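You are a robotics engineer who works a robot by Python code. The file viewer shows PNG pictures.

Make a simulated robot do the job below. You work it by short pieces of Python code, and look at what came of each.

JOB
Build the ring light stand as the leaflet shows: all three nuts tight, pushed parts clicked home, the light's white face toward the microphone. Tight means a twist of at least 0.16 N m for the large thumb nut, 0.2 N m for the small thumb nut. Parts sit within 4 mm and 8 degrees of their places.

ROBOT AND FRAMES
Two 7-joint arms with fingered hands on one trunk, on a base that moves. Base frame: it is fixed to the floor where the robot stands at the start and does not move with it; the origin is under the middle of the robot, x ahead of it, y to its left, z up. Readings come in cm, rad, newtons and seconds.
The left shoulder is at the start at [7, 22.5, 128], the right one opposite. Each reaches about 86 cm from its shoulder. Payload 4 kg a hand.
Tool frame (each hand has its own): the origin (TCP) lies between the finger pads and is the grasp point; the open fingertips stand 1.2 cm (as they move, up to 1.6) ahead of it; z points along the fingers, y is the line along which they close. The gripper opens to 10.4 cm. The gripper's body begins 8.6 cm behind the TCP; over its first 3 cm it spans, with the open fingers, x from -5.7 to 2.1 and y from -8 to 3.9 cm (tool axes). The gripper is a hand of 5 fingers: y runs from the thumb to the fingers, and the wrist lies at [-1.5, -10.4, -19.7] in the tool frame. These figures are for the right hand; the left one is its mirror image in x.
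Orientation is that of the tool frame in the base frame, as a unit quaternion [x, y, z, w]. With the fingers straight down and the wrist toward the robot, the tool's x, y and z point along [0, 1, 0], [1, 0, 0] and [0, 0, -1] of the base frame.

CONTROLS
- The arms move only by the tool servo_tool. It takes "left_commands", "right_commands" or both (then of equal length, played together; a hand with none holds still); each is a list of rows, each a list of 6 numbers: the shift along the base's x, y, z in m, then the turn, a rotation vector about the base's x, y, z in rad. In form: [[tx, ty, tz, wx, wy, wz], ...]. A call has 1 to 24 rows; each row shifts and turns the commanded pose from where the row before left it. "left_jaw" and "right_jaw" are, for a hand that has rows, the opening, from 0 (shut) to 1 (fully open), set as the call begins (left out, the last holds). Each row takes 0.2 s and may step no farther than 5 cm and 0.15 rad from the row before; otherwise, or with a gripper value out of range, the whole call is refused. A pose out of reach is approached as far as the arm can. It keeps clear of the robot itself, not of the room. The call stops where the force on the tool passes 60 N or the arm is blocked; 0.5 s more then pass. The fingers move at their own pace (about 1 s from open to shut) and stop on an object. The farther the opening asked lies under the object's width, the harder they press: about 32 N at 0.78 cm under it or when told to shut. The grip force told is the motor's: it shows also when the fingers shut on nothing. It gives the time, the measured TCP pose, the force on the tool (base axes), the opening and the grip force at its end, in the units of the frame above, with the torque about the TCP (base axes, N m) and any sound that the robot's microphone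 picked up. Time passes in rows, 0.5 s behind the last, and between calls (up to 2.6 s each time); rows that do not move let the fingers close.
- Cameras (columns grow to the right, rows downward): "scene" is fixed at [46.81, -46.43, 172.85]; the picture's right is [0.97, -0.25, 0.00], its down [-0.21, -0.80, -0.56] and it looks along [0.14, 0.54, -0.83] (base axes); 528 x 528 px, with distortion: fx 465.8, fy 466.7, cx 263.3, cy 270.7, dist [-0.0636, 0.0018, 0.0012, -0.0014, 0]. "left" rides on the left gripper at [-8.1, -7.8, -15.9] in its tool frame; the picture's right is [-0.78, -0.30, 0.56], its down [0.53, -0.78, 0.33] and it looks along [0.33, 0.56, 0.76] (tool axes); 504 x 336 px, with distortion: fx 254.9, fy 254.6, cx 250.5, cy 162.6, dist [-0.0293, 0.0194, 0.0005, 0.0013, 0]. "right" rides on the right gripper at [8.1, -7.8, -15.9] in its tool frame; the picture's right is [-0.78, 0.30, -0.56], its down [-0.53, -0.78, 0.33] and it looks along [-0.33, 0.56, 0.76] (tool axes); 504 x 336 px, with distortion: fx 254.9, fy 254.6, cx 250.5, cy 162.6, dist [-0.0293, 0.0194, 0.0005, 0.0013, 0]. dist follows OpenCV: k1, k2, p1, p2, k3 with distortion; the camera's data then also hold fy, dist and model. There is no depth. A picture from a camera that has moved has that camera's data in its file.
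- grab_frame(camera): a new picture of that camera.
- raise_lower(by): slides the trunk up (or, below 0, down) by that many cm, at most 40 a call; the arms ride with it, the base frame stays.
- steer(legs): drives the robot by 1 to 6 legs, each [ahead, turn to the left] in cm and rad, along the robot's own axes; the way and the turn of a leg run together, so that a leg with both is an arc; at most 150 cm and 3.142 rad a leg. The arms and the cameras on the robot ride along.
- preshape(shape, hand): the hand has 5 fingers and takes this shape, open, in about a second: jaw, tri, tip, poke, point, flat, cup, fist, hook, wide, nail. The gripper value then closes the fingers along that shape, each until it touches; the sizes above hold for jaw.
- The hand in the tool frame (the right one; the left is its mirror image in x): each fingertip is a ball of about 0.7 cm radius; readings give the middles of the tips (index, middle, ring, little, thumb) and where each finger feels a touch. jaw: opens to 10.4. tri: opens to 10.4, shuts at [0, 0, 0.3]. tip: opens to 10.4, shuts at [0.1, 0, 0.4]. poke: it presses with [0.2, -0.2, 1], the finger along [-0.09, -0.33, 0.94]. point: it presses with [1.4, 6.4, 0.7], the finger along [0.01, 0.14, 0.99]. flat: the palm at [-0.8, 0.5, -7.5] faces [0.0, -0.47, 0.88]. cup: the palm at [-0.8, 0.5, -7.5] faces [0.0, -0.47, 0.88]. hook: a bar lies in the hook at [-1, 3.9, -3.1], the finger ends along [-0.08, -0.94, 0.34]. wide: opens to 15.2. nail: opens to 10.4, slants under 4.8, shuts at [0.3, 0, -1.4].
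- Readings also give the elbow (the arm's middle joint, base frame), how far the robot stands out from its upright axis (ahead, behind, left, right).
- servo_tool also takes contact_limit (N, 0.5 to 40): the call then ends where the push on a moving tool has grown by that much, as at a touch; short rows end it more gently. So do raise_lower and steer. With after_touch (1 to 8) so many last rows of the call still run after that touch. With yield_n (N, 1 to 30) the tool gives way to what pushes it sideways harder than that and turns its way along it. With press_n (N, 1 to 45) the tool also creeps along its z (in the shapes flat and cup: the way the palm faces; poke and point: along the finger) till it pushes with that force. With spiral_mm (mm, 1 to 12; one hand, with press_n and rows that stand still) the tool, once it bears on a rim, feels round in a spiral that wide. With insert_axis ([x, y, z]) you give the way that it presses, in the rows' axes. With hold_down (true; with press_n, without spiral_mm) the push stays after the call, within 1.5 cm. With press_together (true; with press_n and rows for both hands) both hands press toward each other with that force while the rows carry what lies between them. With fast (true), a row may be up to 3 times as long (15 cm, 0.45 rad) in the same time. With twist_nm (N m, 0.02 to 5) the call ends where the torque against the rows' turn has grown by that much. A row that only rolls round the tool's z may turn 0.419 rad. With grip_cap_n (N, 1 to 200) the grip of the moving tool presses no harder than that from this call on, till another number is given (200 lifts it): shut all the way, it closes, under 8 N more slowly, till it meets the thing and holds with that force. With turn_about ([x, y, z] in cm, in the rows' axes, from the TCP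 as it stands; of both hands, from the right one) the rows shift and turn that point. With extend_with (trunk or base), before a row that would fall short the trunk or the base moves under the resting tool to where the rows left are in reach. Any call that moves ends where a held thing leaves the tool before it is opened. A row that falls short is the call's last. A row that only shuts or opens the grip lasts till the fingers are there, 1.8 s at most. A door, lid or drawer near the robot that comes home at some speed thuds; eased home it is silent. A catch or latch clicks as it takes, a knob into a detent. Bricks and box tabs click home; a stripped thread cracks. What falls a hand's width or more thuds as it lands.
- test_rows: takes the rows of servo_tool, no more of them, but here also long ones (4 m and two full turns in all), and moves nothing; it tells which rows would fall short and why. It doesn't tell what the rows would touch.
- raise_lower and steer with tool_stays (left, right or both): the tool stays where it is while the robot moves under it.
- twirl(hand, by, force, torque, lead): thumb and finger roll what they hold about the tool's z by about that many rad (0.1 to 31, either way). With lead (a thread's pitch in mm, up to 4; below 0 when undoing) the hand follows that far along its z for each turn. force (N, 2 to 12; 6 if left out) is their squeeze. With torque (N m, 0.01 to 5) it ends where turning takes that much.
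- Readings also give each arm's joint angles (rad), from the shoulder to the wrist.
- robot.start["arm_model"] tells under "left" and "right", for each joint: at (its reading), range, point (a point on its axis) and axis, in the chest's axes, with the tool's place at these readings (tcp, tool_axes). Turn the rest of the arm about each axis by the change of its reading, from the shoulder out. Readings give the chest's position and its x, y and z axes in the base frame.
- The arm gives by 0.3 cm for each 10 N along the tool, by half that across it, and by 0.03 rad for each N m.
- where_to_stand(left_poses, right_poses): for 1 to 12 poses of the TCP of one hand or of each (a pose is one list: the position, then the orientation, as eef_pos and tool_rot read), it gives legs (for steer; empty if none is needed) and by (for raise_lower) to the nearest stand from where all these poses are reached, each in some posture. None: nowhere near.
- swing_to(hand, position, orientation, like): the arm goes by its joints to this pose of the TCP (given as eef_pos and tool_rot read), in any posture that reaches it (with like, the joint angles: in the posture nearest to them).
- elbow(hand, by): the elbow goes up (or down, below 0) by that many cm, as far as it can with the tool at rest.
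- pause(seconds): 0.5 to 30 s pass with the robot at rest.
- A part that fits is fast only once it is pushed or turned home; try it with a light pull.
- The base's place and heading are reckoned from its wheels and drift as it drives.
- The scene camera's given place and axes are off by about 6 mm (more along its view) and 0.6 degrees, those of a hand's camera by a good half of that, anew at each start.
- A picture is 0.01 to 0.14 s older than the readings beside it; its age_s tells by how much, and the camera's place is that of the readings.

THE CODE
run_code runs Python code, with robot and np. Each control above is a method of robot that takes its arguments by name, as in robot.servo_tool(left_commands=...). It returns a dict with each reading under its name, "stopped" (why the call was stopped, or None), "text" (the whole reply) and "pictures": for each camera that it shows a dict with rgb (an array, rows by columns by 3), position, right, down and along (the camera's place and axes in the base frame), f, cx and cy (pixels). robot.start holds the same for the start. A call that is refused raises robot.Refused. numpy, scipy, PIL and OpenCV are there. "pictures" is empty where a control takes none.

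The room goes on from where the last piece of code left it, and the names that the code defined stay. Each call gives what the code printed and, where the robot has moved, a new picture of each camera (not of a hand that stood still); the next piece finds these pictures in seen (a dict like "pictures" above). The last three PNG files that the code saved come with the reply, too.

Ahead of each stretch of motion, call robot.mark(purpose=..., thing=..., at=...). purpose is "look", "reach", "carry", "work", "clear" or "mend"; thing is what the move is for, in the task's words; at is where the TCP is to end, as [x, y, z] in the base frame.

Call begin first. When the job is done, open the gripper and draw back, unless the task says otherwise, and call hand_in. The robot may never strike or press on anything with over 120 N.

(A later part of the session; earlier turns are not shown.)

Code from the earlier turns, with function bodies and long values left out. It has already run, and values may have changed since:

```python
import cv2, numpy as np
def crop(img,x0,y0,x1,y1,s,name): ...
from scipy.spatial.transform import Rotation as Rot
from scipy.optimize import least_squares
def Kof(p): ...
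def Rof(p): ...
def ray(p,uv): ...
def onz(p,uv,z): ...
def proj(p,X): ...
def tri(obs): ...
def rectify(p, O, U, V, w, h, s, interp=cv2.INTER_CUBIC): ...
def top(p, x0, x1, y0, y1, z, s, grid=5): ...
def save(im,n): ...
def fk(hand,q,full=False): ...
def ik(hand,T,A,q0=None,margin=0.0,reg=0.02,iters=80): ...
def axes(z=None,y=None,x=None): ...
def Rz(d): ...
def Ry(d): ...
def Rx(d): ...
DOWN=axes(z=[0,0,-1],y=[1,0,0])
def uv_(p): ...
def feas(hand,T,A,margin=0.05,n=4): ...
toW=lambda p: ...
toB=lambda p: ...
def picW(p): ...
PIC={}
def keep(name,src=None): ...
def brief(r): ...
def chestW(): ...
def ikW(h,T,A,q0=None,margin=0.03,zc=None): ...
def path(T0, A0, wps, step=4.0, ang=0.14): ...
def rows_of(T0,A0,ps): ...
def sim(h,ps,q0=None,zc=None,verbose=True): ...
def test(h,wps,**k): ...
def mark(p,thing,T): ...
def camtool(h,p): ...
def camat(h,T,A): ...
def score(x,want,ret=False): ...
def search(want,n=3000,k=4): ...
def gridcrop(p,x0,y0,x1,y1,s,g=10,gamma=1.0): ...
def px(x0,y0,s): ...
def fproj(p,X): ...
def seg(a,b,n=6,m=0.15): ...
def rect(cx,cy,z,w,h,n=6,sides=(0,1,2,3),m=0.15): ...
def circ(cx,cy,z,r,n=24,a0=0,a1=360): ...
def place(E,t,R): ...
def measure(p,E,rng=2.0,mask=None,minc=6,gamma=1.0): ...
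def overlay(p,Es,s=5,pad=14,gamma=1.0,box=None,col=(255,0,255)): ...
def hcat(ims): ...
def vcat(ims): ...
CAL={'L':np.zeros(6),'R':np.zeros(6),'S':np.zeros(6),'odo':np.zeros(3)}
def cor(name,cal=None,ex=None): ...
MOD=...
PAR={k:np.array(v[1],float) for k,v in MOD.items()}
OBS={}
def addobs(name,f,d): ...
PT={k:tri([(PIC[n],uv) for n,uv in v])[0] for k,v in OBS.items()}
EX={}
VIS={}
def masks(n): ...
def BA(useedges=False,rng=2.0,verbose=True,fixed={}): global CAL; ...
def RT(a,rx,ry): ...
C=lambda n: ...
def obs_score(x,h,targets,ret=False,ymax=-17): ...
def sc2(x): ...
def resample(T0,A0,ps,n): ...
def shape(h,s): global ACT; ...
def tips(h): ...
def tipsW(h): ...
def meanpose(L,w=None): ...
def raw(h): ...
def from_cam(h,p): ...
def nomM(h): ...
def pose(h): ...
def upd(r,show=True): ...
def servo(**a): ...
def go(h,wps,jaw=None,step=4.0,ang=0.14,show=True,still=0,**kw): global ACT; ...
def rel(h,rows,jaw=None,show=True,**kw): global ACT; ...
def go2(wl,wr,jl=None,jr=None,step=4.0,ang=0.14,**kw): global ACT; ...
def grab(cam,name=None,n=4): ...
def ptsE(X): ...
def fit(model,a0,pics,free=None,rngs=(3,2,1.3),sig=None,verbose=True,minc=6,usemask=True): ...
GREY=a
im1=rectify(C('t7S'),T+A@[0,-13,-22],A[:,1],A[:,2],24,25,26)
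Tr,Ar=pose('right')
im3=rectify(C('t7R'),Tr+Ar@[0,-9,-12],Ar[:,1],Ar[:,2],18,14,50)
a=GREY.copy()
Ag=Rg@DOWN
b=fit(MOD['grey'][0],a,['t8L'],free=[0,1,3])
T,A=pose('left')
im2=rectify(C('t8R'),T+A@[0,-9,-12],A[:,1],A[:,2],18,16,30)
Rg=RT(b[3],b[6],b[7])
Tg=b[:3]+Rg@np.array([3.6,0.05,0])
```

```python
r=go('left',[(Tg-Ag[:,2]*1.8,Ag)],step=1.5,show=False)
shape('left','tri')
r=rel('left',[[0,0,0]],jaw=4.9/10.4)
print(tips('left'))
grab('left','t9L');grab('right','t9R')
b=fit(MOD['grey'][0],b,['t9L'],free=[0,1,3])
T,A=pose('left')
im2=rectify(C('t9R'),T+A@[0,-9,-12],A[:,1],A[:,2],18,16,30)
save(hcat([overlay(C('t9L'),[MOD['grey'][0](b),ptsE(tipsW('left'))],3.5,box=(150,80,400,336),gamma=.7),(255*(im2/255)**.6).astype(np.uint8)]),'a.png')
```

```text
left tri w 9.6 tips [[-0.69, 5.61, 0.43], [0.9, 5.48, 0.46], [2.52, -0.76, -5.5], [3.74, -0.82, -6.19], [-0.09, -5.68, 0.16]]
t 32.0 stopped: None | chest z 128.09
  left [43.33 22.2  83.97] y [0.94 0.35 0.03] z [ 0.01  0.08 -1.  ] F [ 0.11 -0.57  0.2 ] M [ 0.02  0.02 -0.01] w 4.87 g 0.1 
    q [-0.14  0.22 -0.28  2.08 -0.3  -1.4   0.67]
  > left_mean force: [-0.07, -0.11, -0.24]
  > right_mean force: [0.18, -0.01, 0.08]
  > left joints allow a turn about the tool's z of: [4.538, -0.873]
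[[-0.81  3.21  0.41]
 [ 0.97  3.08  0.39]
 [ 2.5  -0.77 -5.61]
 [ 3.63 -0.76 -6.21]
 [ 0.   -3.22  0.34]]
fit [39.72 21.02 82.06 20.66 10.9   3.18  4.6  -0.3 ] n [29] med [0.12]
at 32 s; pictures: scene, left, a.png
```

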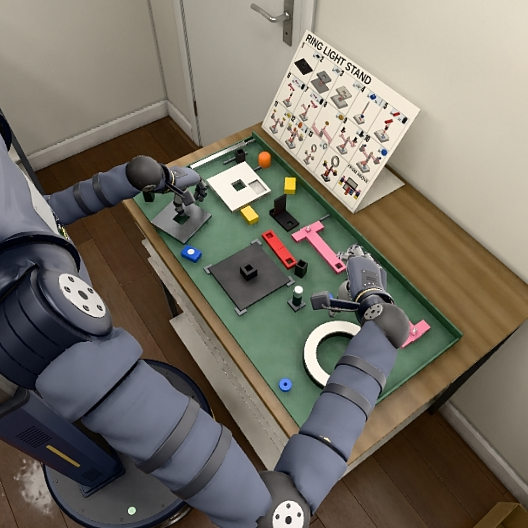

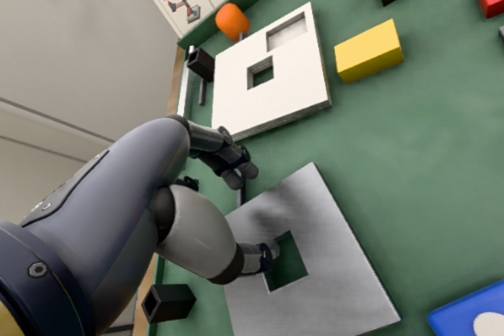

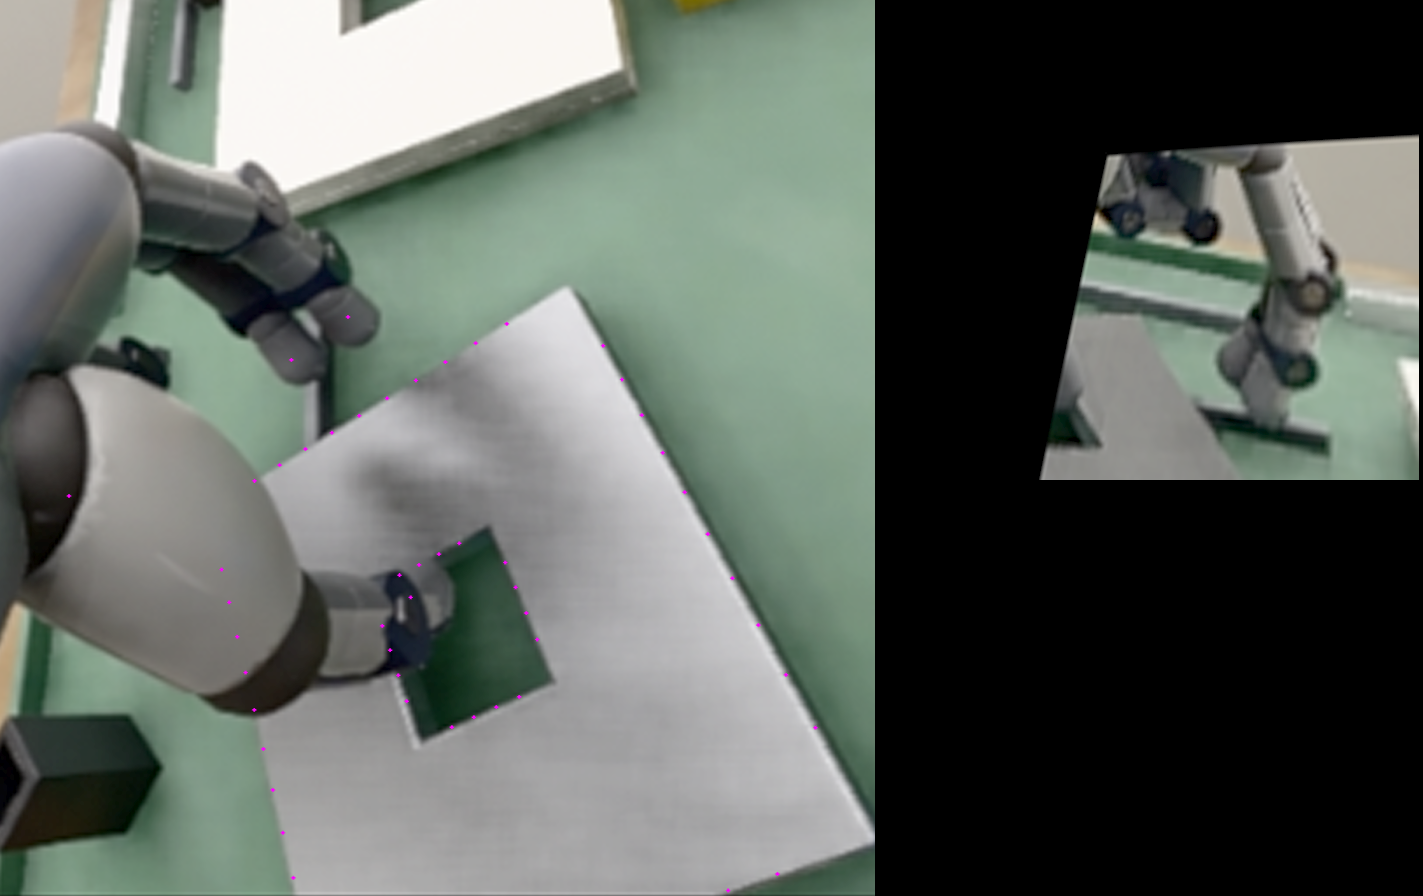

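```python
Rg=RT(b[3],b[6],b[7]);Tg=b[:3]+Rg@np.array([3.55,0.0,-0.2])
r=go('left',[(Tg-Ag[:,2]*0.5,Ag,0.9),(Tg,Ag,0.17)],contact_limit=3)
print((tipsW('left')-b[:3])@Rg)
r=rel('left',[[0,0,0]],jaw=0)
print((tipsW('left')-b[:3])@Rg)
```

```text
t 34.0 stopped: stopped in row 5 (left hand): the force on the tool changed by as much as was asked; the commanded pose now lies on the row's line, as far along as the tool got | chest z 128.09
  left [42.96 22.17 82.09] y [0.94 0.35 0.03] z [ 0.01  0.07 -1.  ] F [0.07 0.19 0.9 ] M [0.01 0.02 0.02] w 4.89 g 0.1 
    q [-0.17  0.22 -0.29  2.05 -0.32 -1.34  0.7 ]
  > left_touch: [-, -, -, -, [-0.4, -3.53, 1.21]]
  > left joints allow a turn about the tool's z of: [4.538, -0.698]
  > stopped in row 5 (left hand): the force on the tool changed by as much as was asked; the commanded pose now lies on the row's line, as far along as the tool got
[[ 6.64 -0.89 -0.48]
 [ 6.52  0.89 -0.47]
 [ 2.68  2.47  5.52]
 [ 2.69  3.61  6.11]
 [ 0.21 -0.05 -0.42]]
t 35.5 stopped: None | chest z 128.09
  left [42.92 22.18 82.09] y [0.94 0.35 0.03] z [ 0.01  0.08 -1.  ] F [-1.19  0.54  0.4 ] M [-0.02 -0.    0.01] w 3.11 g 32.1 
    q [-0.17  0.22 -0.29  2.05 -0.32 -1.33  0.7 ]
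  > left_mean force: [-0.22, -0.16, 0.75]
  > left_touch: [[-0.89, 2.19, 0.39], [0.83, 2.09, 0.4], -, -, [-0.14, -1.82, 0.19]]
  > right_mean force: [0.17, 0.06, 0.11]
  > left joints allow a turn about the tool's z of: [4.538, -0.698]
[[ 5.93 -1.   -0.52]
 [ 5.91  0.71 -0.48]
 [ 2.71  2.4   5.92]
 [ 2.75  3.6   6.58]
 [ 1.11 -0.16 -0.37]]
at 36 s; pictures: scene, left
```

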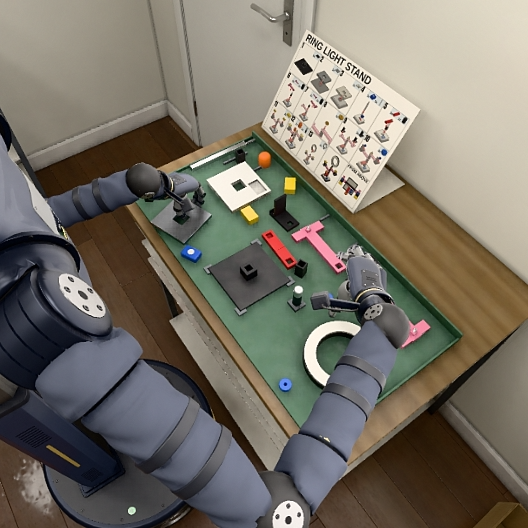

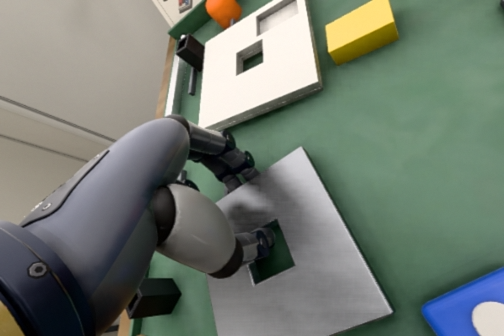

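```python
mark('carry','grey weight plate',[48.1,-2.3,84.5])
r=rel('left',[[0,0,0.2],[0,0,0.3],[0,0,0.4],[0,0,0.6],[0,0,0],[0,0,0]])
print(tips('left'))
grab('left','t10L');grab('scene','t10S');grab('right','t10R')
a=b.copy();a[2]+=1.2
save(hcat([overlay(C('t10L'),[MOD['grey'][0](a),ptsE(tipsW('left'))],3.5,box=(150,80,420,336),gamma=.7),overlay(C('t10R'),[MOD['grey'][0](a)],5,box=(0,0,100,110),gamma=.7)]),'a.png')
```

```text
t 37.1 stopped: None | chest z 128.05
  left [42.88 22.15 83.57] y [0.94 0.35 0.03] z [ 0.01  0.08 -1.  ] F [-0.16 -0.15 -9.1 ] M [ 0.12 -0.3   0.01] w 2.76 g 31.9 
    q [-0.16  0.22 -0.29  2.09 -0.33 -1.39  0.68]
  > left_mean force: [-0.48, -0.35, -9.39]
  > left_touch: [[-1.0, 2.02, 0.43], [0.86, 1.99, 0.42], -, -, [-0.1, -1.84, 0.24]]
  > right_mean force: [-0.14, 0.16, -0.54]
  > left joints allow a turn about the tool's z of: [4.538, -0.698]
[[-1.06  2.46  0.36]
 [ 0.75  2.49  0.23]
 [ 2.63 -0.55 -6.61]
 [ 3.69 -0.6  -7.05]
 [-0.16 -2.43  0.32]]
at 37 s; pictures: scene, left, a.png
```

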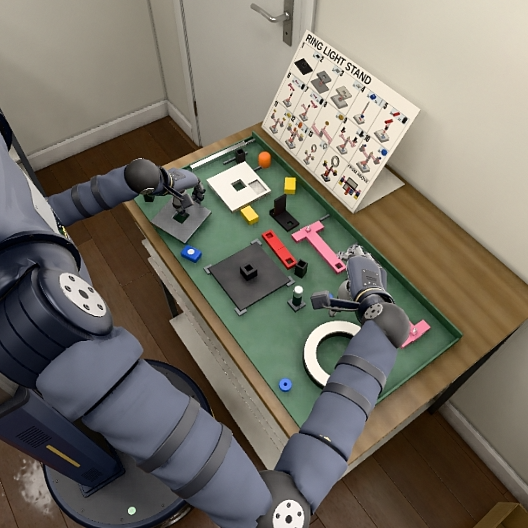

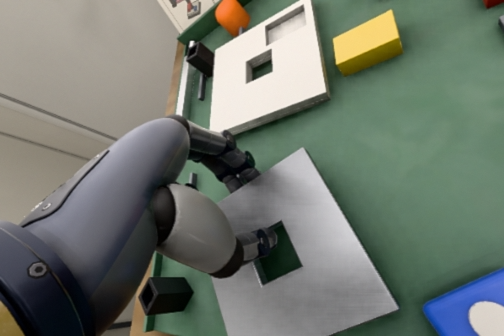

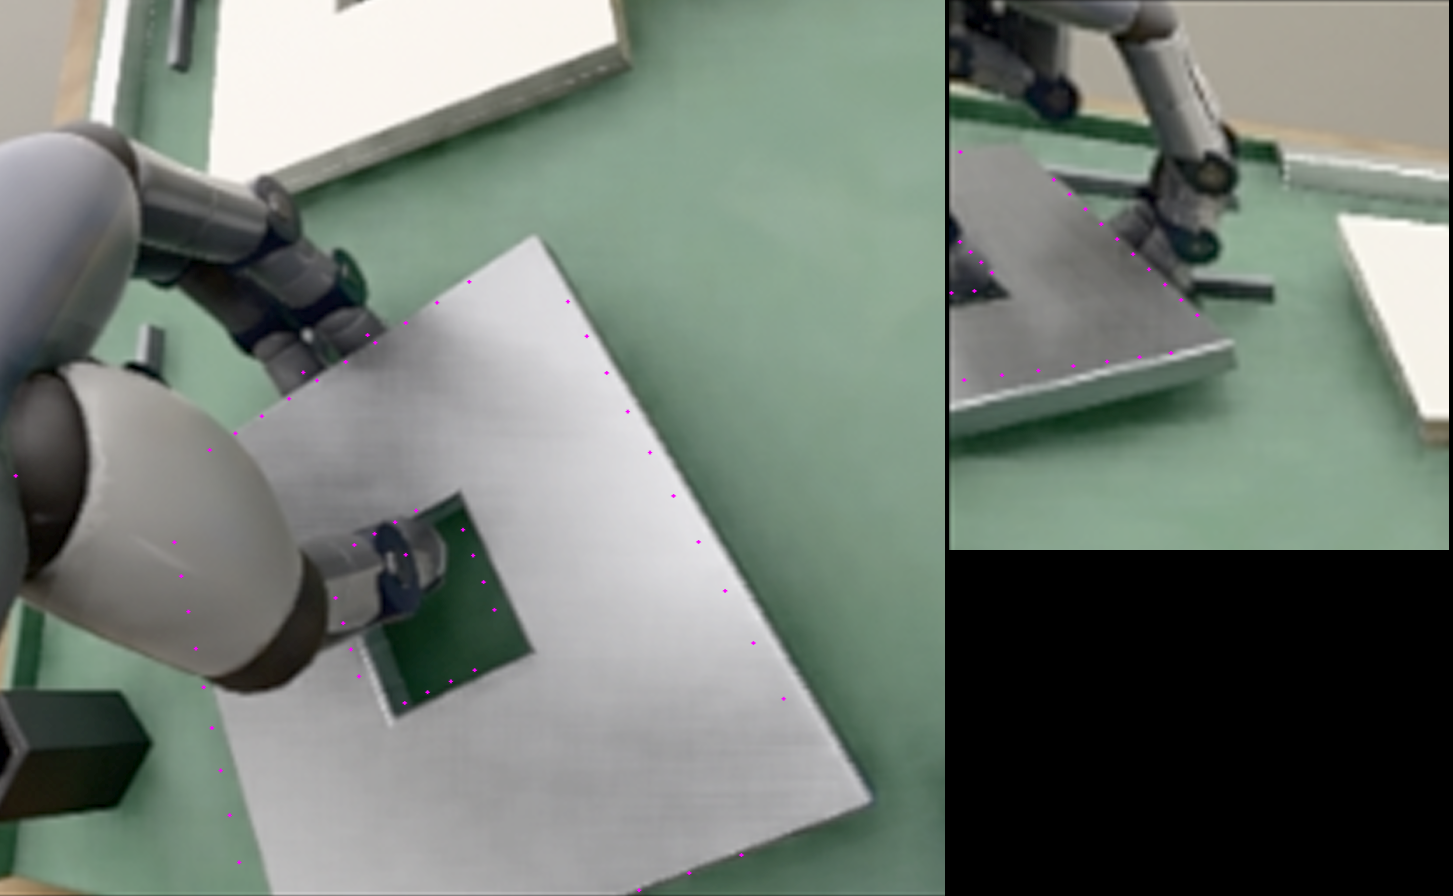

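```python
a=b.copy();a[2]+=1.2;a[7]=-5;a[1]-=0.3
best=None
for ry in(-3,-6,-9):
    a[7]=ry;x=fit(MOD['grey'][0],a,['t10L','t10S','t10R'],free=[0,1,2,3,6,7],rngs=(6,4,2,1.3))
a=x
T,A=pose('left');Rp=RT(a[3],a[6],a[7]);print('in hand',A.T@(a[:3]-T),Rot.from_matrix(A.T@Rp@DOWN).as_rotvec(degrees=True))
print('corners',(a[:3]+np.array([[s*5.45,t*5.45,-1] for s in(1,-1) for t in(1,-1)])@Rp.T))
print((tipsW('left')-a[:3])@Rp)
save(hcat([overlay(C('t10L'),[MOD['grey'][0](a),ptsE(tipsW('left'))],3,box=(150,80,420,336),gamma=.7),overlay(C('t10R'),[MOD['grey'][0](a)],4,box=(0,0,70,110),gamma=.7),overlay(C('t10S'),[MOD['grey'][0](a)],5,box=(140,180,220,250),gamma=.7)]),'a.png')
```

```text
fit [39.73 20.86 82.9  21.76 10.9   3.18  9.14 -5.79] n [29, 51, 20] med [0.1, 0.15, 0.28]
fit [39.72 20.85 82.9  21.74 10.9   3.18  9.16 -5.88] n [29, 51, 20] med [0.1, 0.16, 0.3]
fit [39.72 20.85 82.91 21.71 10.9   3.18  9.19 -6.01] n [29, 51, 20] med [0.1, 0.16, 0.32]
in hand [-0.15 -3.45  0.53] [-6.89  2.44 -0.86]
corners [[42.85 27.94 83.37]
 [46.86 17.88 82.17]
 [32.78 24.13 81.68]
 [36.79 14.07 80.48]]
[[ 5.87 -1.   -0.49]
 [ 5.94  0.81 -0.45]
 [ 3.77  3.02  6.62]
 [ 3.79  4.1   7.02]
 [ 1.04 -0.02  0.09]]
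at 37 s; pictures: a.png
```

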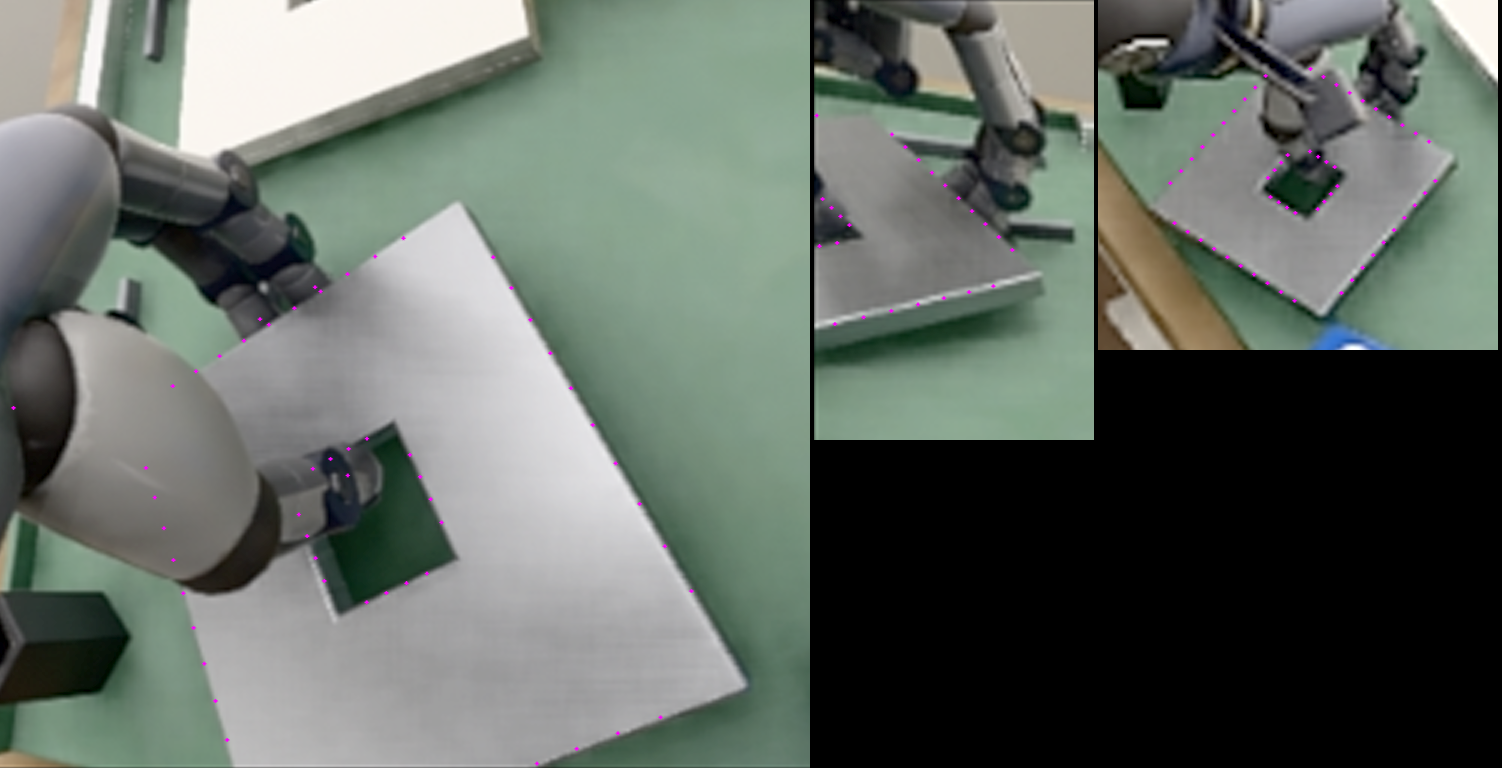

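```python
def inhand(h,c,R):
    T,A=pose(h);return A.T@(np.array(c)-T),A.T@R
def handfor(ih,c,R):
    A=R@ih[1].T;return np.array(c,float)-A@ih[0],A
def objpose(h,ih):
    T,A=pose(h);return T+A@ih[0],A@ih[1]
IH=inhand('left',a[:3],Rp)
BOSS=np.array([44.68,-2.4,84.0]);YAW0=0.5
w1=handfor(IH,[41,20.5,84.3],Rz(16));w2=handfor(IH,[44.8,13,85.3],Rz(5));w3=handfor(IH,[44.7,6,85.9],Rz(YAW0));w4=handfor(IH,[44.68,-1.0,85.9],Rz(YAW0));w5=handfor(IH,[44.68,-2.4,85.8],Rz(YAW0))
mark('carry','grey weight plate',w5[0])
r=go('left',[w1+(0.6,),w2+(1.6,),w3+(2.0,),w4+(1.8,),w5+(0.7,)],ang=0.045)
grab('left','t11L');grab('scene','t11S');grab('right','t11R')
c,R=objpose('left',IH)
def eul(R):
    e=Rot.from_matrix(R).as_euler('XYZ',degrees=True);return e[2],e[0],e[1]
def plate_fit(name,c,R,pics,**k):
    a=PAR[name].copy();i=(6,7) if name=='grey' else (10,11);a[:3]=c;a[3],a[i[0]],a[i[1]]=eul(R)
    a=fit(MOD[name][0],a,pics,free=[0,1,2,3,*i],**k);return a,RT(a[3],a[i[0]],a[i[1]])
a,Rp=plate_fit('grey',c,R,['t11L','t11S','t11R'],rngs=(6,4,2,1.3))
print((tipsW('left')-a[:3])@Rp)
Eb=MOD['boss'][0](PAR['boss'])
save(hcat([overlay(C('t11L'),[MOD['grey'][0](a),Eb],3,box=(170,120,420,336),gamma=.7),overlay(C('t11R'),[MOD['grey'][0](a),Eb],4.5,box=(0,70,150,210),gamma=.7)]),'a.png')
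```

```text
t 42.5 stopped: None | chest z 128.13
  left [48.15 -2.22 85.89] y [ 0.99 -0.01 -0.12] z [-0.12 -0.04 -0.99] F [-0.07 -0.19 -9.2 ] M [ 0.04 -0.32  0.01] w 2.72 g 31.6 
    q [ 0.43  0.1  -0.88  1.72  0.01 -1.54  0.9 ]
  > left_touch: [[-0.85, 2.1, 0.45], [0.77, 1.95, 0.44], -, -, [-0.1, -1.9, 0.38]]
  > left joints allow a turn about the tool's z of: [3.316, -0.524]
fit [44.65 -2.41 85.85  1.61 10.9   3.18 -2.02  0.87] n [28, 50, 40] med [0.26, 0.19, 0.17]
[[ 5.86 -0.81 -0.55]
 [ 5.86  0.75 -0.59]
 [ 3.73  2.76  6.71]
 [ 3.76  3.83  7.15]
 [ 1.05  0.01  0.04]]
at 43 s; pictures: scene, left, a.png
```

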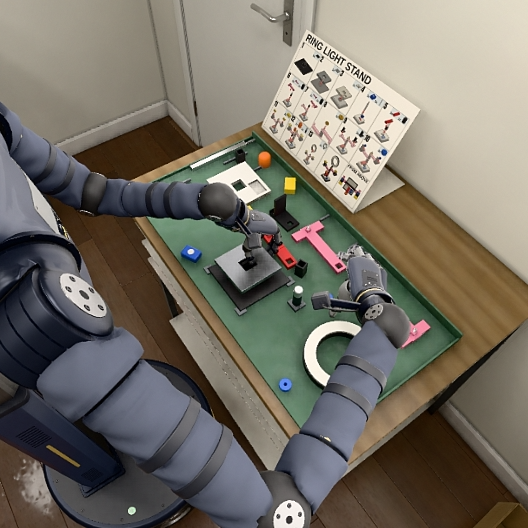

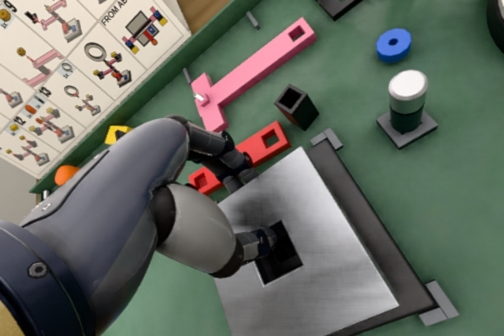

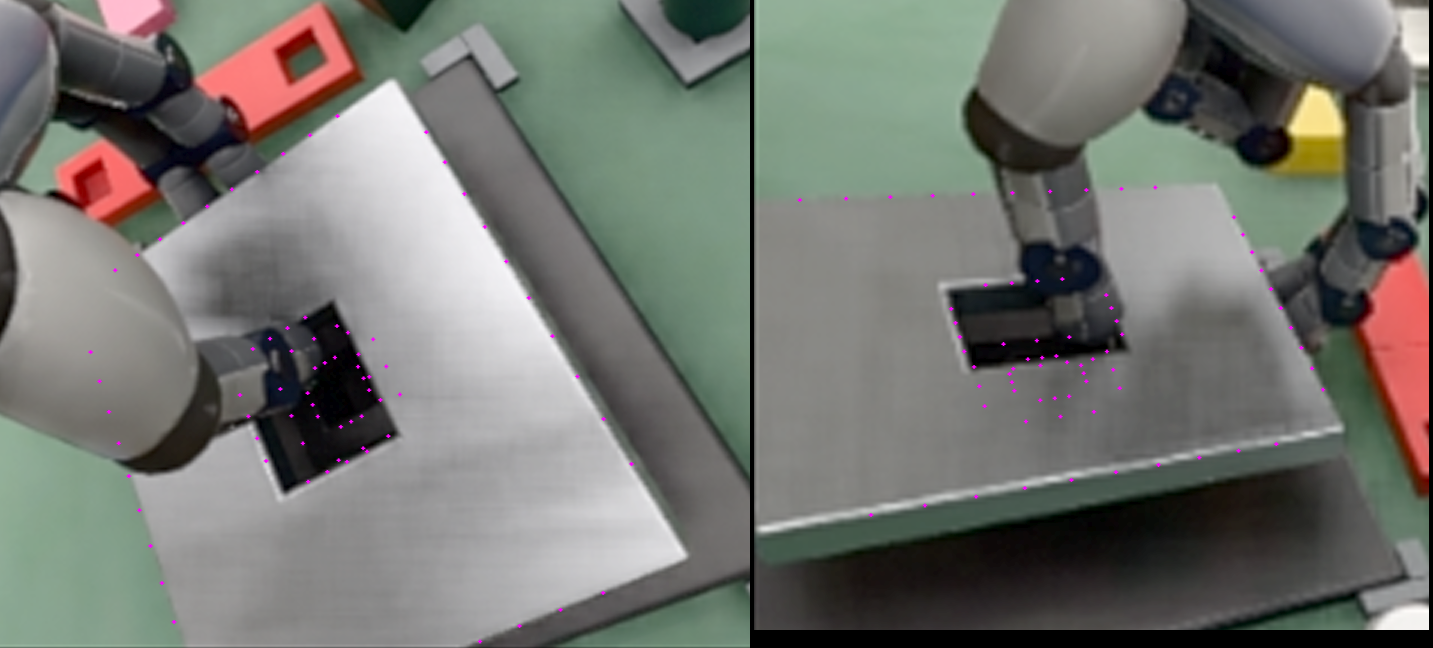

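```python
XM={}
_measure=measure
def polymask(n,X,dil=5):
    p=C(n);m=np.zeros(p['rgb'].shape[:2],np.uint8);uv=fproj(p,np.array(X,float));cv2.fillConvexPoly(m,cv2.convexHull(uv.astype(np.int32)),1)
    m=cv2.dilate(m,np.ones((dil,dil),np.uint8));mm=masks(n);return m if mm is None else m|mm
def boxpts(c,R,w,h,z0,z1): return np.array(c)+np.array([[s*w/2,t*h/2,z] for s in(1,-1) for t in(1,-1) for z in(z0,z1)])@R.T
import inspect
def BA(useedges=True,rng=2.0,verbose=True):
    global CAL
    pics=sorted({n for v in OBS.values() for n,_ in v}|set(VIS));hp=[n for n in pics if n[-1]!='S']
    mods=sorted({m for v in VIS.values() for m in v});M={}
    for n,ms in VIS.items():
        p=cor(n,ex=EX.get(n))
        for m in ms: M[n,m]=measure(p,MOD[m][0](PAR[m]),rng,XM.get((n,m),masks(n)))
    blocks=[('c',k,CAL[k]) for k in CAL]+[('e',n,EX.get(n,np.zeros(6))) for n in hp]+[('p',k,PT[k]) for k in PT]+[('m',k,PAR[k]) for k in mods]
    x0=np.concatenate([b[2] for b in blocks]);idx=np.cumsum([0]+[len(b[2]) for b in blocks])
    def un(x):
        D={'c':{},'e':{},'p':{},'m':{}}
        for i,b in enumerate(blocks):D[b[0]][b[1]]=x[idx[i]:idx[i+1]]
        return D
    def f(x):
        D=un(x);c=D['c'];cams={n:cor(n,c,D['e'].get(n)) for n in pics};r=[]
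        for k in 'LR': r.append(c[k]/np.array([.2,.2,.35,.25,.25,.25]))
        r.append(c['S']/np.array([.6,.6,1,.6,.6,.6]));r.append(c['odo']/np.array([.6,.6,.6]))
        for n in hp:r.append(D['e'][n]/np.array([.07,.07,.07,.13,.13,.13]))
        for k,v in OBS.items():
            for n,uv in v:r.append((fproj(cams[n],D['p'][k][None])[0]-uv)/0.5)
        Es={m:MOD[m][0](D['m'][m]) for m in mods}
        for m in mods: r.append((D['m'][m]-MOD[m][1])/3)
        for (n,m),(q,nn,ok) in M.items():
            e=((fproj(cams[n],Es[m][ok,:3])-q[ok])*nn[ok]).sum(1)
            r.append(np.sign(e)*np.sqrt(np.log1p((e/0.5)**2))*0.6)
        return np.concatenate(r)
    s=least_squares(f,x0,max_nfev=10);D=un(s.x);CAL=dict(D['c']);EX.update(D['e']);PT.update(D['p']);PAR.update(D['m'])
    if verbose:
        print('cost',s.cost,len(s.fun));print(CAL)
        for m in mods:print(m,PAR[m])
    return s
MOD['grey2']=(MOD['grey'][0],a.copy());PAR['grey2']=a.copy()
VIS['t11L']=['grey2','base','red','pinkA'];VIS['t11R']=['grey2','base','pinkA'];VIS['t11S']=['grey2','base']
for n in('t11L','t11R','t11S'):XM[n,'base']=polymask(n,boxpts(a[:3],Rp,11,11,0,-1.2))
VIS['t5L']=['white','yel2'];VIS['t9L']=['white','yel2']
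BA(True,2,False);BA(True,1.2)
print({k:v.round(2).tolist() for k,v in EX.items()})
im=[]
for n,g_ in(('s3R',.5),('s1R',.5),('s3L',.5),('t11L',.4)):
    im.append(overlay(C(n),[MOD['boss'][0](PAR['boss'])],350,pad=12,gamma=g_))
save(hcat(im),'a.png')
```

```text
cost 69.22728041245189 2648
{'L': array([ 0.11,  0.03,  0.04, -0.3 ,  0.18, -0.01]), 'R': array([ 0.03,  0.05,  0.3 , -0.09,  0.14, -0.24]), 'S': array([ 0.72,  0.03,  0.86,  0.22,  0.28, -0.08]), 'odo': array([ 0.36, -0.02,  0.3 ])}
base [44.55 -2.31 81.23  0.47 13.95]
boss [44.69 -2.42 83.96  0.61  2.86  1.53]
grey [42.7  20.86 82.12 12.26 10.92  3.19  4.6  -0.38]
grey2 [44.6  -2.3  85.77  1.52 10.99  3.21 -2.19  0.67]
pinkA [ 63.49 -12.61  81.77  -1.89   2.84   1.41   1.43  12.53   8.45   2.43]
pinkB [ 65.69 -22.93  81.76 179.41   2.86   1.4    1.42  12.54   8.47   2.41]
red [54.87 -0.43 81.81 -2.96  2.79 11.78  4.49 -4.51  1.52  1.5 ]
ring [ 49.12 -30.71  82.76   7.88   5.33]
white [57.78 22.23 82.46  0.93 12.47  3.08  3.78 -3.22  3.09  4.49  4.93  0.01]
yel1 [ 69.53  15.09  82.39 -39.19   2.91   4.48]
yel2 [54.71 12.41 82.42 -2.23  2.84  4.43]
{'s0L': [0.01, 0.04, 0.04, 0.13, -0.04, 0.05], 's0R': [-0.01, -0.04, 0.0, -0.09, 0.02, -0.02], 's1L': [0.04, -0.01, -0.03, -0.13, -0.05, 0.01], 's1R': [-0.02, -0.03, 0.03, -0.02, -0.0, -0.04], 's2R': [0.02, 0.01, -0.02, 0.03, -0.0, 0.01], 's3L': [-0.02, 0.02, -0.02, 0.09, 0.05, 0.01], 's3R': [-0.01, 0.03, 0.02, 0.02, -0.01, 0.07], 't11L': [-0.02, 0.03, -0.0, 0.08, 0.06, 0.04], 't11R': [-0.02, 0.01, -0.02, -0.04, 0.01, 0.02], 't5L': [0.02, -0.04, 0.0, -0.03, -0.01, -0.05], 't9L': [0.0, -0.02, 0.01, -0.02, -0.04, -0.04]}
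at 43 s; pictures: a.png
```

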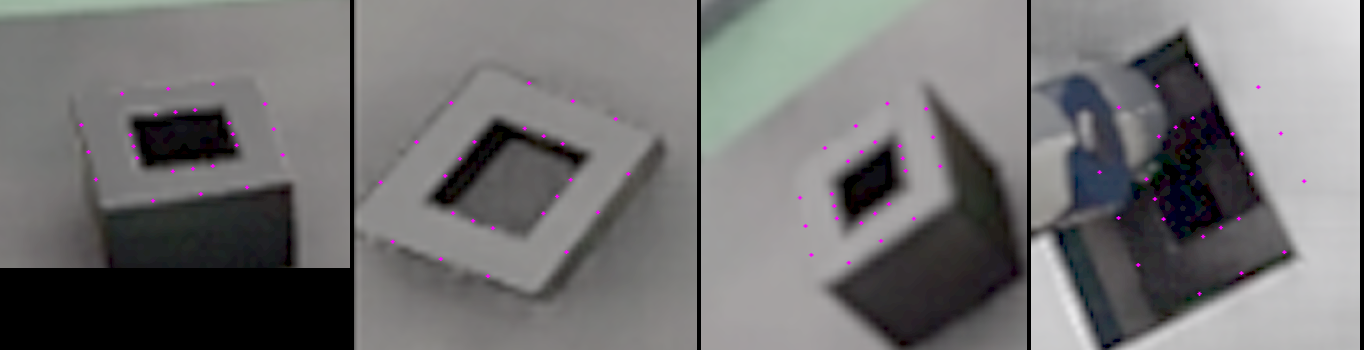

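```python
a=PAR['grey2'];Rp=RT(a[3],a[6],a[7]);IH=inhand('left',a[:3],Rp)
BOSS=np.array([44.65,-2.38,83.95])
Rt=RT(YAW0,0,-2.0)
w1=handfor(IH,[BOSS[0]-0.03,BOSS[1],85.4],Rt);w2=handfor(IH,[BOSS[0]-0.03,BOSS[1],84.4],Rt)
mark('carry','grey weight plate',w2[0])
r=go('left',[w1+(0.3,),w2+(0.1,)],ang=0.02,contact_limit=2.5)
grab('left','t12L');grab('right','t12R');EX['t12R']=EX['t11R']
c,R=objpose('left',IH);print(c)
a,Rp=plate_fit('grey2' if 0 else 'grey',c,R,['t12L','t12R'],rngs=(3,2,1.3))
print((tipsW('left')-a[:3])@Rp)
save(hcat([overlay(C('t12L'),[MOD['grey'][0](a)],7,box=(230,200,330,300),gamma=.4),overlay(C('t12R'),[MOD['grey'][0](a)],7,box=(20,110,120,190),gamma=.5)]),'a.png')
```

```text
t 45.7 stopped: stopped in row 13 (left hand): the force on the tool changed by as much as was asked; the commanded pose now lies on the row's line, as far along as the tool got | chest z 128.13
  left [48.24 -2.26 85.21] y [ 1.   -0.02 -0.08] z [-0.08 -0.   -1.  ] F [ 0.33  0.62 -6.5 ] M [-0.05 -0.24  0.  ] w 2.67 g 32.0 
    q [ 0.42  0.1  -0.92  1.7  -0.05 -1.52  0.91]
  > left_touch: [[-0.8, 2.02, 0.4], [0.8, 2.02, 0.52], -, -, [0.16, -1.87, 0.32]]
  > left joints allow a turn about the tool's z of: [3.316, -0.524]
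  > stopped in row 13 (left hand): the force on the tool changed by as much as was asked; the commanded pose now lies on the row's line, as far along as the tool got
[44.7  -2.28 84.93]
fit [44.74 -2.11 84.94 -2.61 10.92  3.19 -2.19 -2.51] n [28, 41] med [0.13, 0.24]
[[ 5.91 -0.74 -0.6 ]
 [ 5.87  0.9  -0.63]
 [ 3.71  2.42  6.82]
 [ 3.68  3.47  7.3 ]
 [ 1.21  0.03  0.07]]
at 46 s; pictures: scene, left, a.png
```

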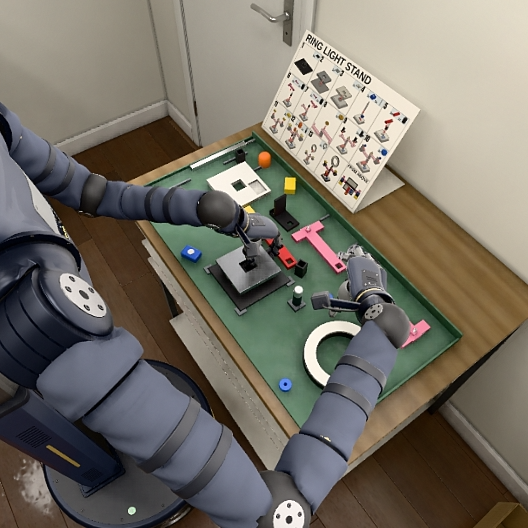

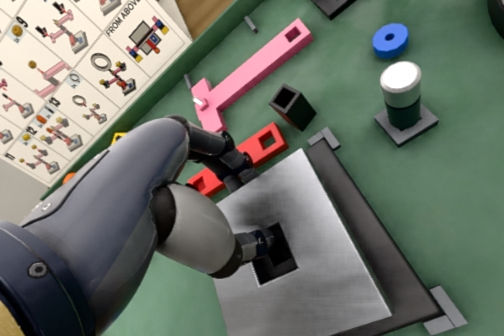

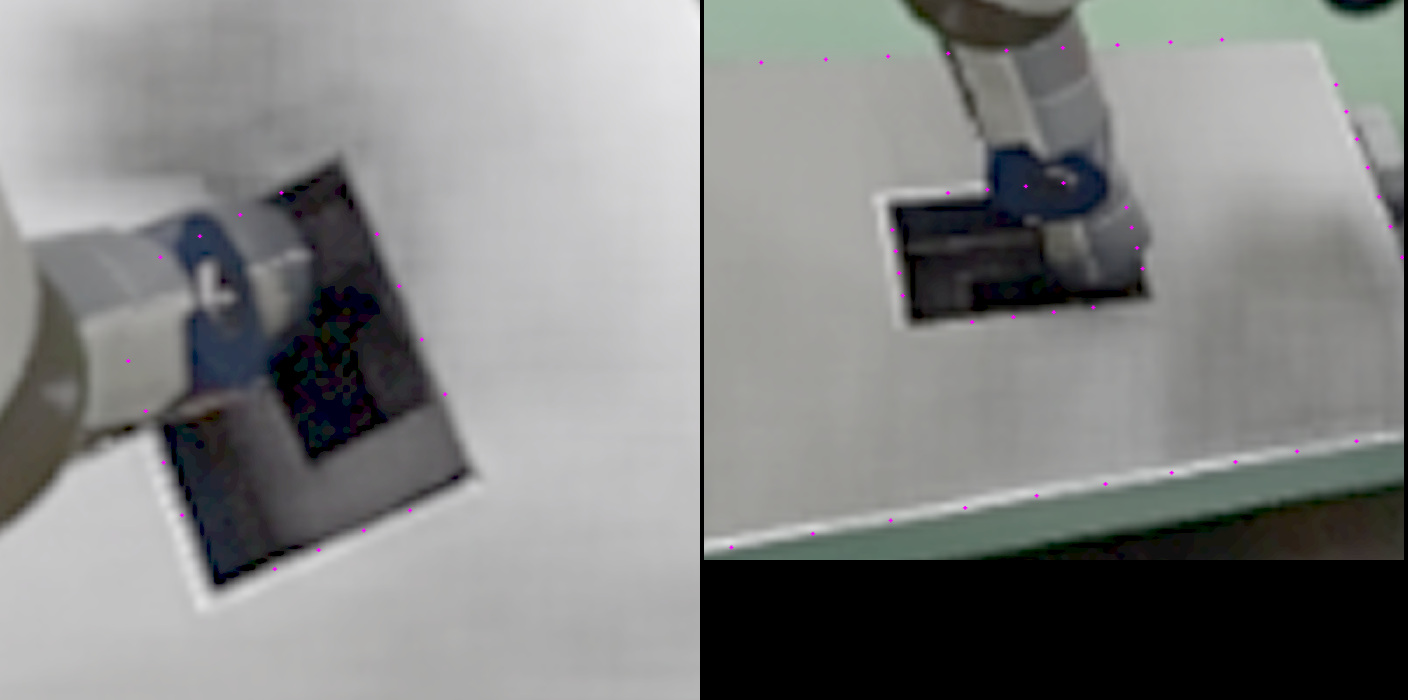

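```python
IH=inhand('left',a[:3],Rp)
w1=handfor(IH,[BOSS[0]-0.03,BOSS[1],85.2],Rt)
r=go('left',[w1+(0.15,)],ang=0.02)
grab('left','t13L');grab('right','t13R');EX['t13R']=EX['t11R'];EX['t13L']=EX['t11L']
c,R=objpose('left',IH);print(c)
PAR['grey'][4:6]=PAR['grey2'][4:6]
a,Rp=plate_fit('grey',c,R,['t13L','t13R'],rngs=(3,2,1.3))
print((tipsW('left')-a[:3])@Rp)
save(hcat([overlay(C('t13L'),[MOD['grey'][0](a),MOD['boss'][0](PAR['boss'])],7,box=(230,200,330,300),gamma=.4),overlay(C('t13R'),[MOD['grey'][0](a)],7,box=(20,110,120,190),gamma=.5)]),'a.png')
```

```text
t 46.9 stopped: None | chest z 128.13
  left [48.07 -2.36 85.46] y [ 1.    0.04 -0.08] z [-0.08  0.03 -1.  ] F [ 0.61  0.21 -9.1 ] M [ 0.01 -0.27  0.01] w 2.71 g 32.0 
    q [ 0.43  0.07 -0.93  1.68 -0.1  -1.59  0.94]
  > left_touch: [[-0.8, 1.98, 0.46], [0.81, 1.99, 0.49], -, -, [-0.04, -1.89, 0.28]]
  > left joints allow a turn about the tool's z of: [3.142, -0.524]
[44.56 -2.4  85.22]
fit [44.52 -2.43 85.04  2.35 10.99  3.21  2.39 -2.73] n [28, 40] med [0.15, 0.19]
[[ 5.93 -0.91 -0.47]
 [ 5.88  0.65 -0.42]
 [ 3.92  2.61  6.85]
 [ 3.94  3.67  7.29]
 [ 1.17 -0.1   0.24]]
at 47 s; pictures: scene, left, a.png
```

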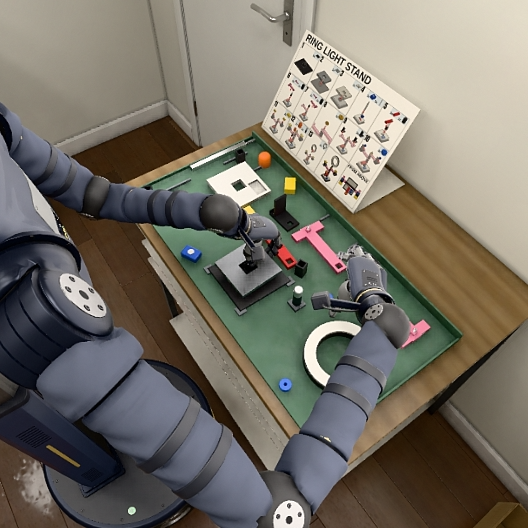

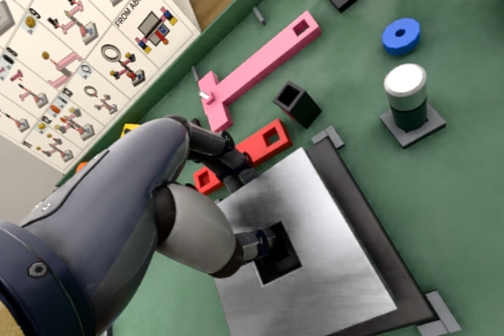

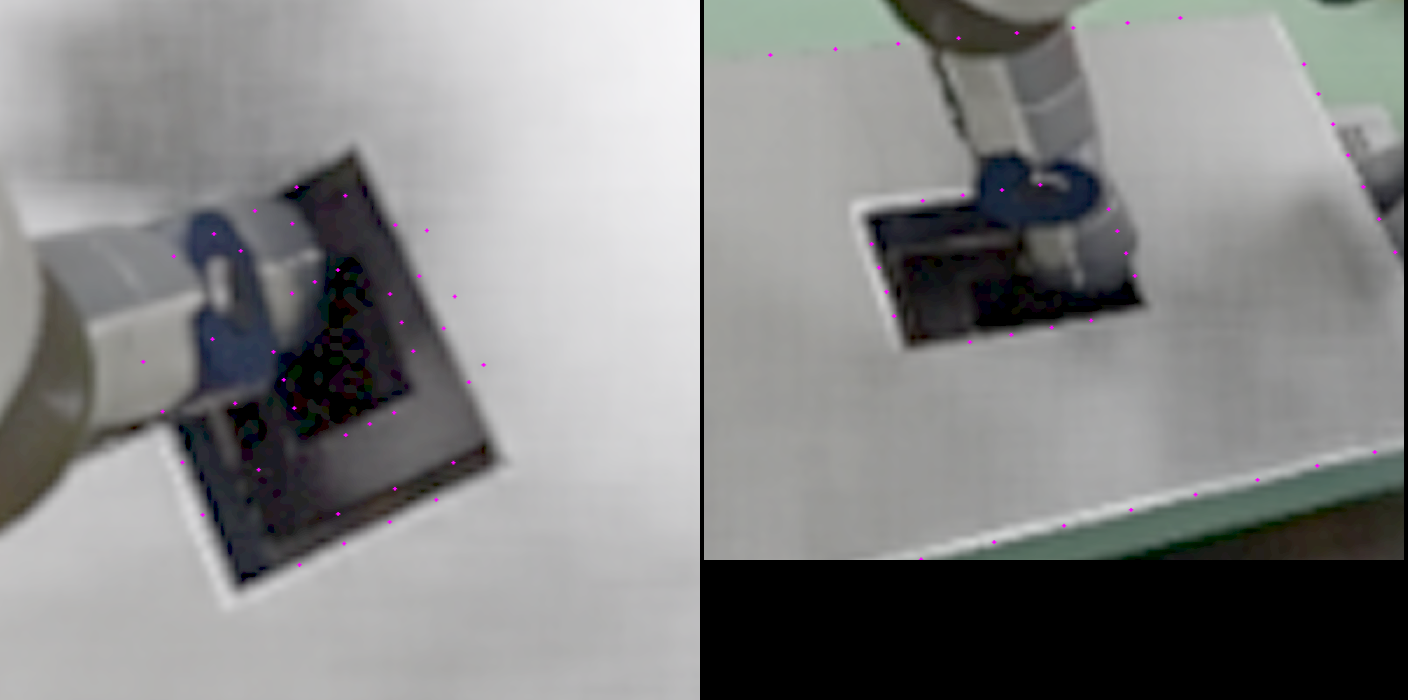

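```python
IH=inhand('left',a[:3],Rp)
Rt=RT(YAW0,0,-2.0)
w1=handfor(IH,[44.66,-2.43,85.12],Rt);w2=handfor(IH,[44.66,-2.43,84.4],Rt)
r=go('left',[w1+(0.1,),w2+(0.1,)],ang=0.02,contact_limit=2.5)
grab('left','t14L');grab('right','t14R');EX['t14R']=EX['t11R'];EX['t14L']=EX['t11L']
c,R=objpose('left',IH);print(c)
a,Rp=plate_fit('grey',c,R,['t14L','t14R'],rngs=(3,2,1.3))
print((tipsW('left')-a[:3])@Rp)
save(hcat([overlay(C('t14L'),[MOD['grey'][0](a),MOD['boss'][0](PAR['boss'])],7,box=(230,200,330,300),gamma=.4),overlay(C('t14R'),[MOD['grey'][0](a)],7,box=(20,110,120,190),gamma=.5)]),'a.png')
```

```text
t 49.2 stopped: stopped in row 9 (left hand): the force on the tool changed by as much as was asked; the commanded pose now lies on the row's line, as far along as the tool got | chest z 128.13
  left [48.16 -2.41 85.2 ] y [ 1.    0.01 -0.1 ] z [-0.1 -0.  -1. ] F [ 0.65 -0.55 -6.9 ] M [ 0.07 -0.28  0.03] w 2.71 g 31.6 
    q [ 0.42  0.08 -0.9   1.69 -0.05 -1.55  0.92]
  > left_touch: [[-0.74, 2.08, 0.41], [0.76, 1.98, 0.43], -, -, [-0.09, -1.91, 0.29]]
  > left joints allow a turn about the tool's z of: [3.142, -0.524]
  > stopped in row 9 (left hand): the force on the tool changed by as much as was asked; the commanded pose now lies on the row's line, as far along as the tool got
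[44.6  -2.4  84.83]
fit [44.68 -2.54 84.93  1.47 10.99  3.21  1.5  -0.6 ] n [28, 41] med [0.16, 0.19]
[[ 5.9  -0.81 -0.36]
 [ 5.82  0.74 -0.39]
 [ 3.7   2.85  6.79]
 [ 3.72  3.92  7.21]
 [ 1.08  0.04  0.16]]
at 49 s; pictures: scene, a.png
```

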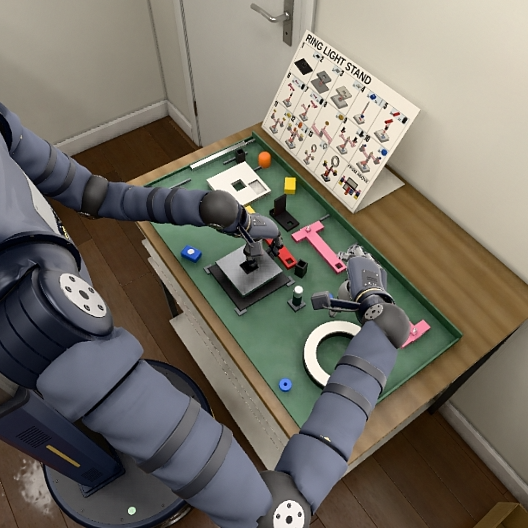

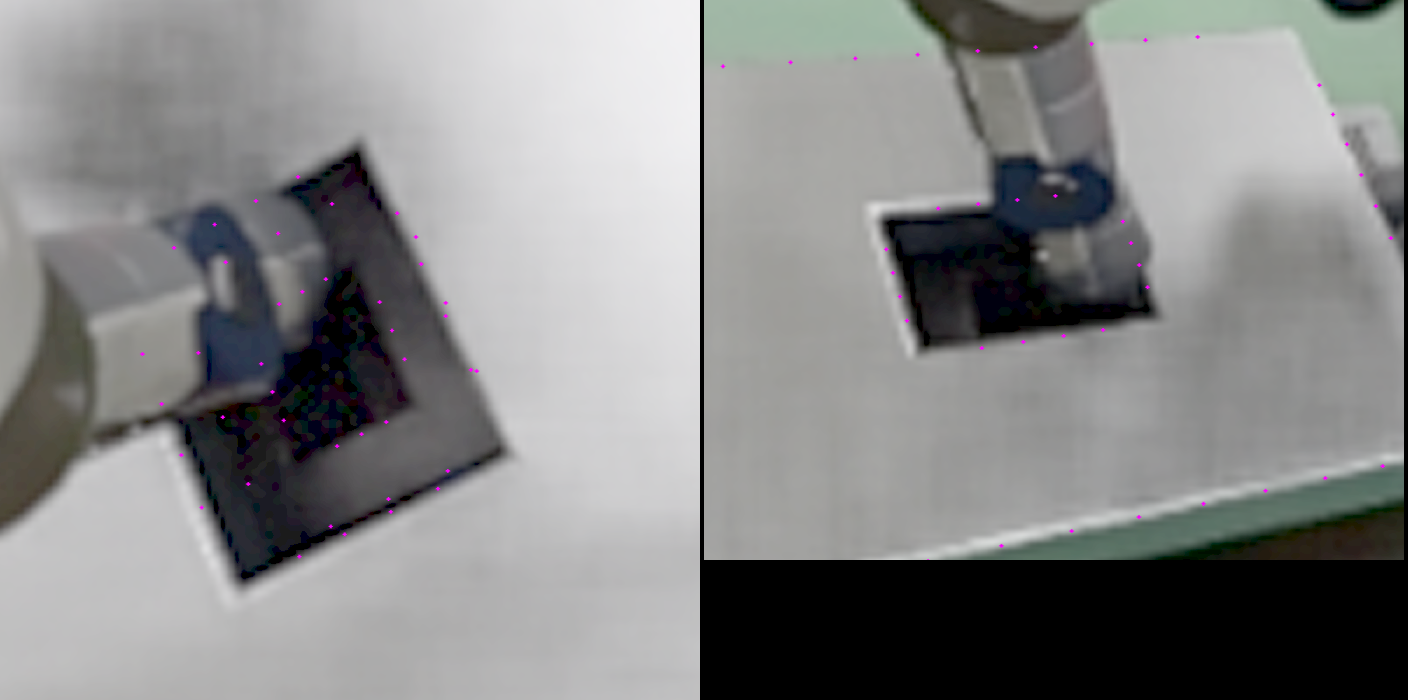

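```python
def grabf(cam,name,n=16):
    ims=[robot.grab_frame(camera=cam)['pictures'][cam]['rgb'].astype(np.float32) for i in range(n)]
    PIC[name]['f32']=np.mean(ims,0)
def enh(p,box,s,hi=70,g=.7):
    im=p['f32'] if 'f32' in p else p['rgb'].astype(np.float32)
    c=gridcrop(im,*box,s);return (255*np.clip(c/hi,0,1)**g).astype(np.uint8)
grabf('left','t14L');grabf('right','t14R')
def draw(im,p,box,s,segs,col):
    for P0,P1 in segs:
        uv=fproj(p,np.array([P0,P1],float));q=((uv-box[:2]+.5)*s-.5)*16
        cv2.line(im,tuple(q[0].astype(int).tolist()),tuple(q[1].astype(int).tolist()),col,1,cv2.LINE_AA,4)
    return im
def sq(c,R,w,h,z):
    X=np.array(c)+np.array([[w/2,h/2,z],[w/2,-h/2,z],[-w/2,-h/2,z],[-w/2,h/2,z]])@R.T;return [(X[i],X[(i+1)%4]) for i in range(4)]
out=[]
for n,box in(('t14L',(245,212,315,292)),('t14R',(35,125,95,175))):
    s=10 if n[-1]=='L' else 11.5
    im=enh(PIC[n],box,s,hi=60);im2=im.copy();p=C(n)
    draw(im2,p,box,s,sq(a[:3],Rp,3.2,3.2,0),(255,0,0));draw(im2,p,box,s,sq(a[:3],Rp,3.2,3.2,-1.0),(0,255,0))
    b_=PAR['boss'];draw(im2,p,box,s,sq(b_[:3],Rz(b_[3]),2.86,2.86,0)+sq(b_[:3],Rz(b_[3]),1.53,1.53,0),(255,255,0))
    out.append(hcat([im,im2]))
save(vcat(out),'a.png')
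```

```text
at 49 s; pictures: a.png
```

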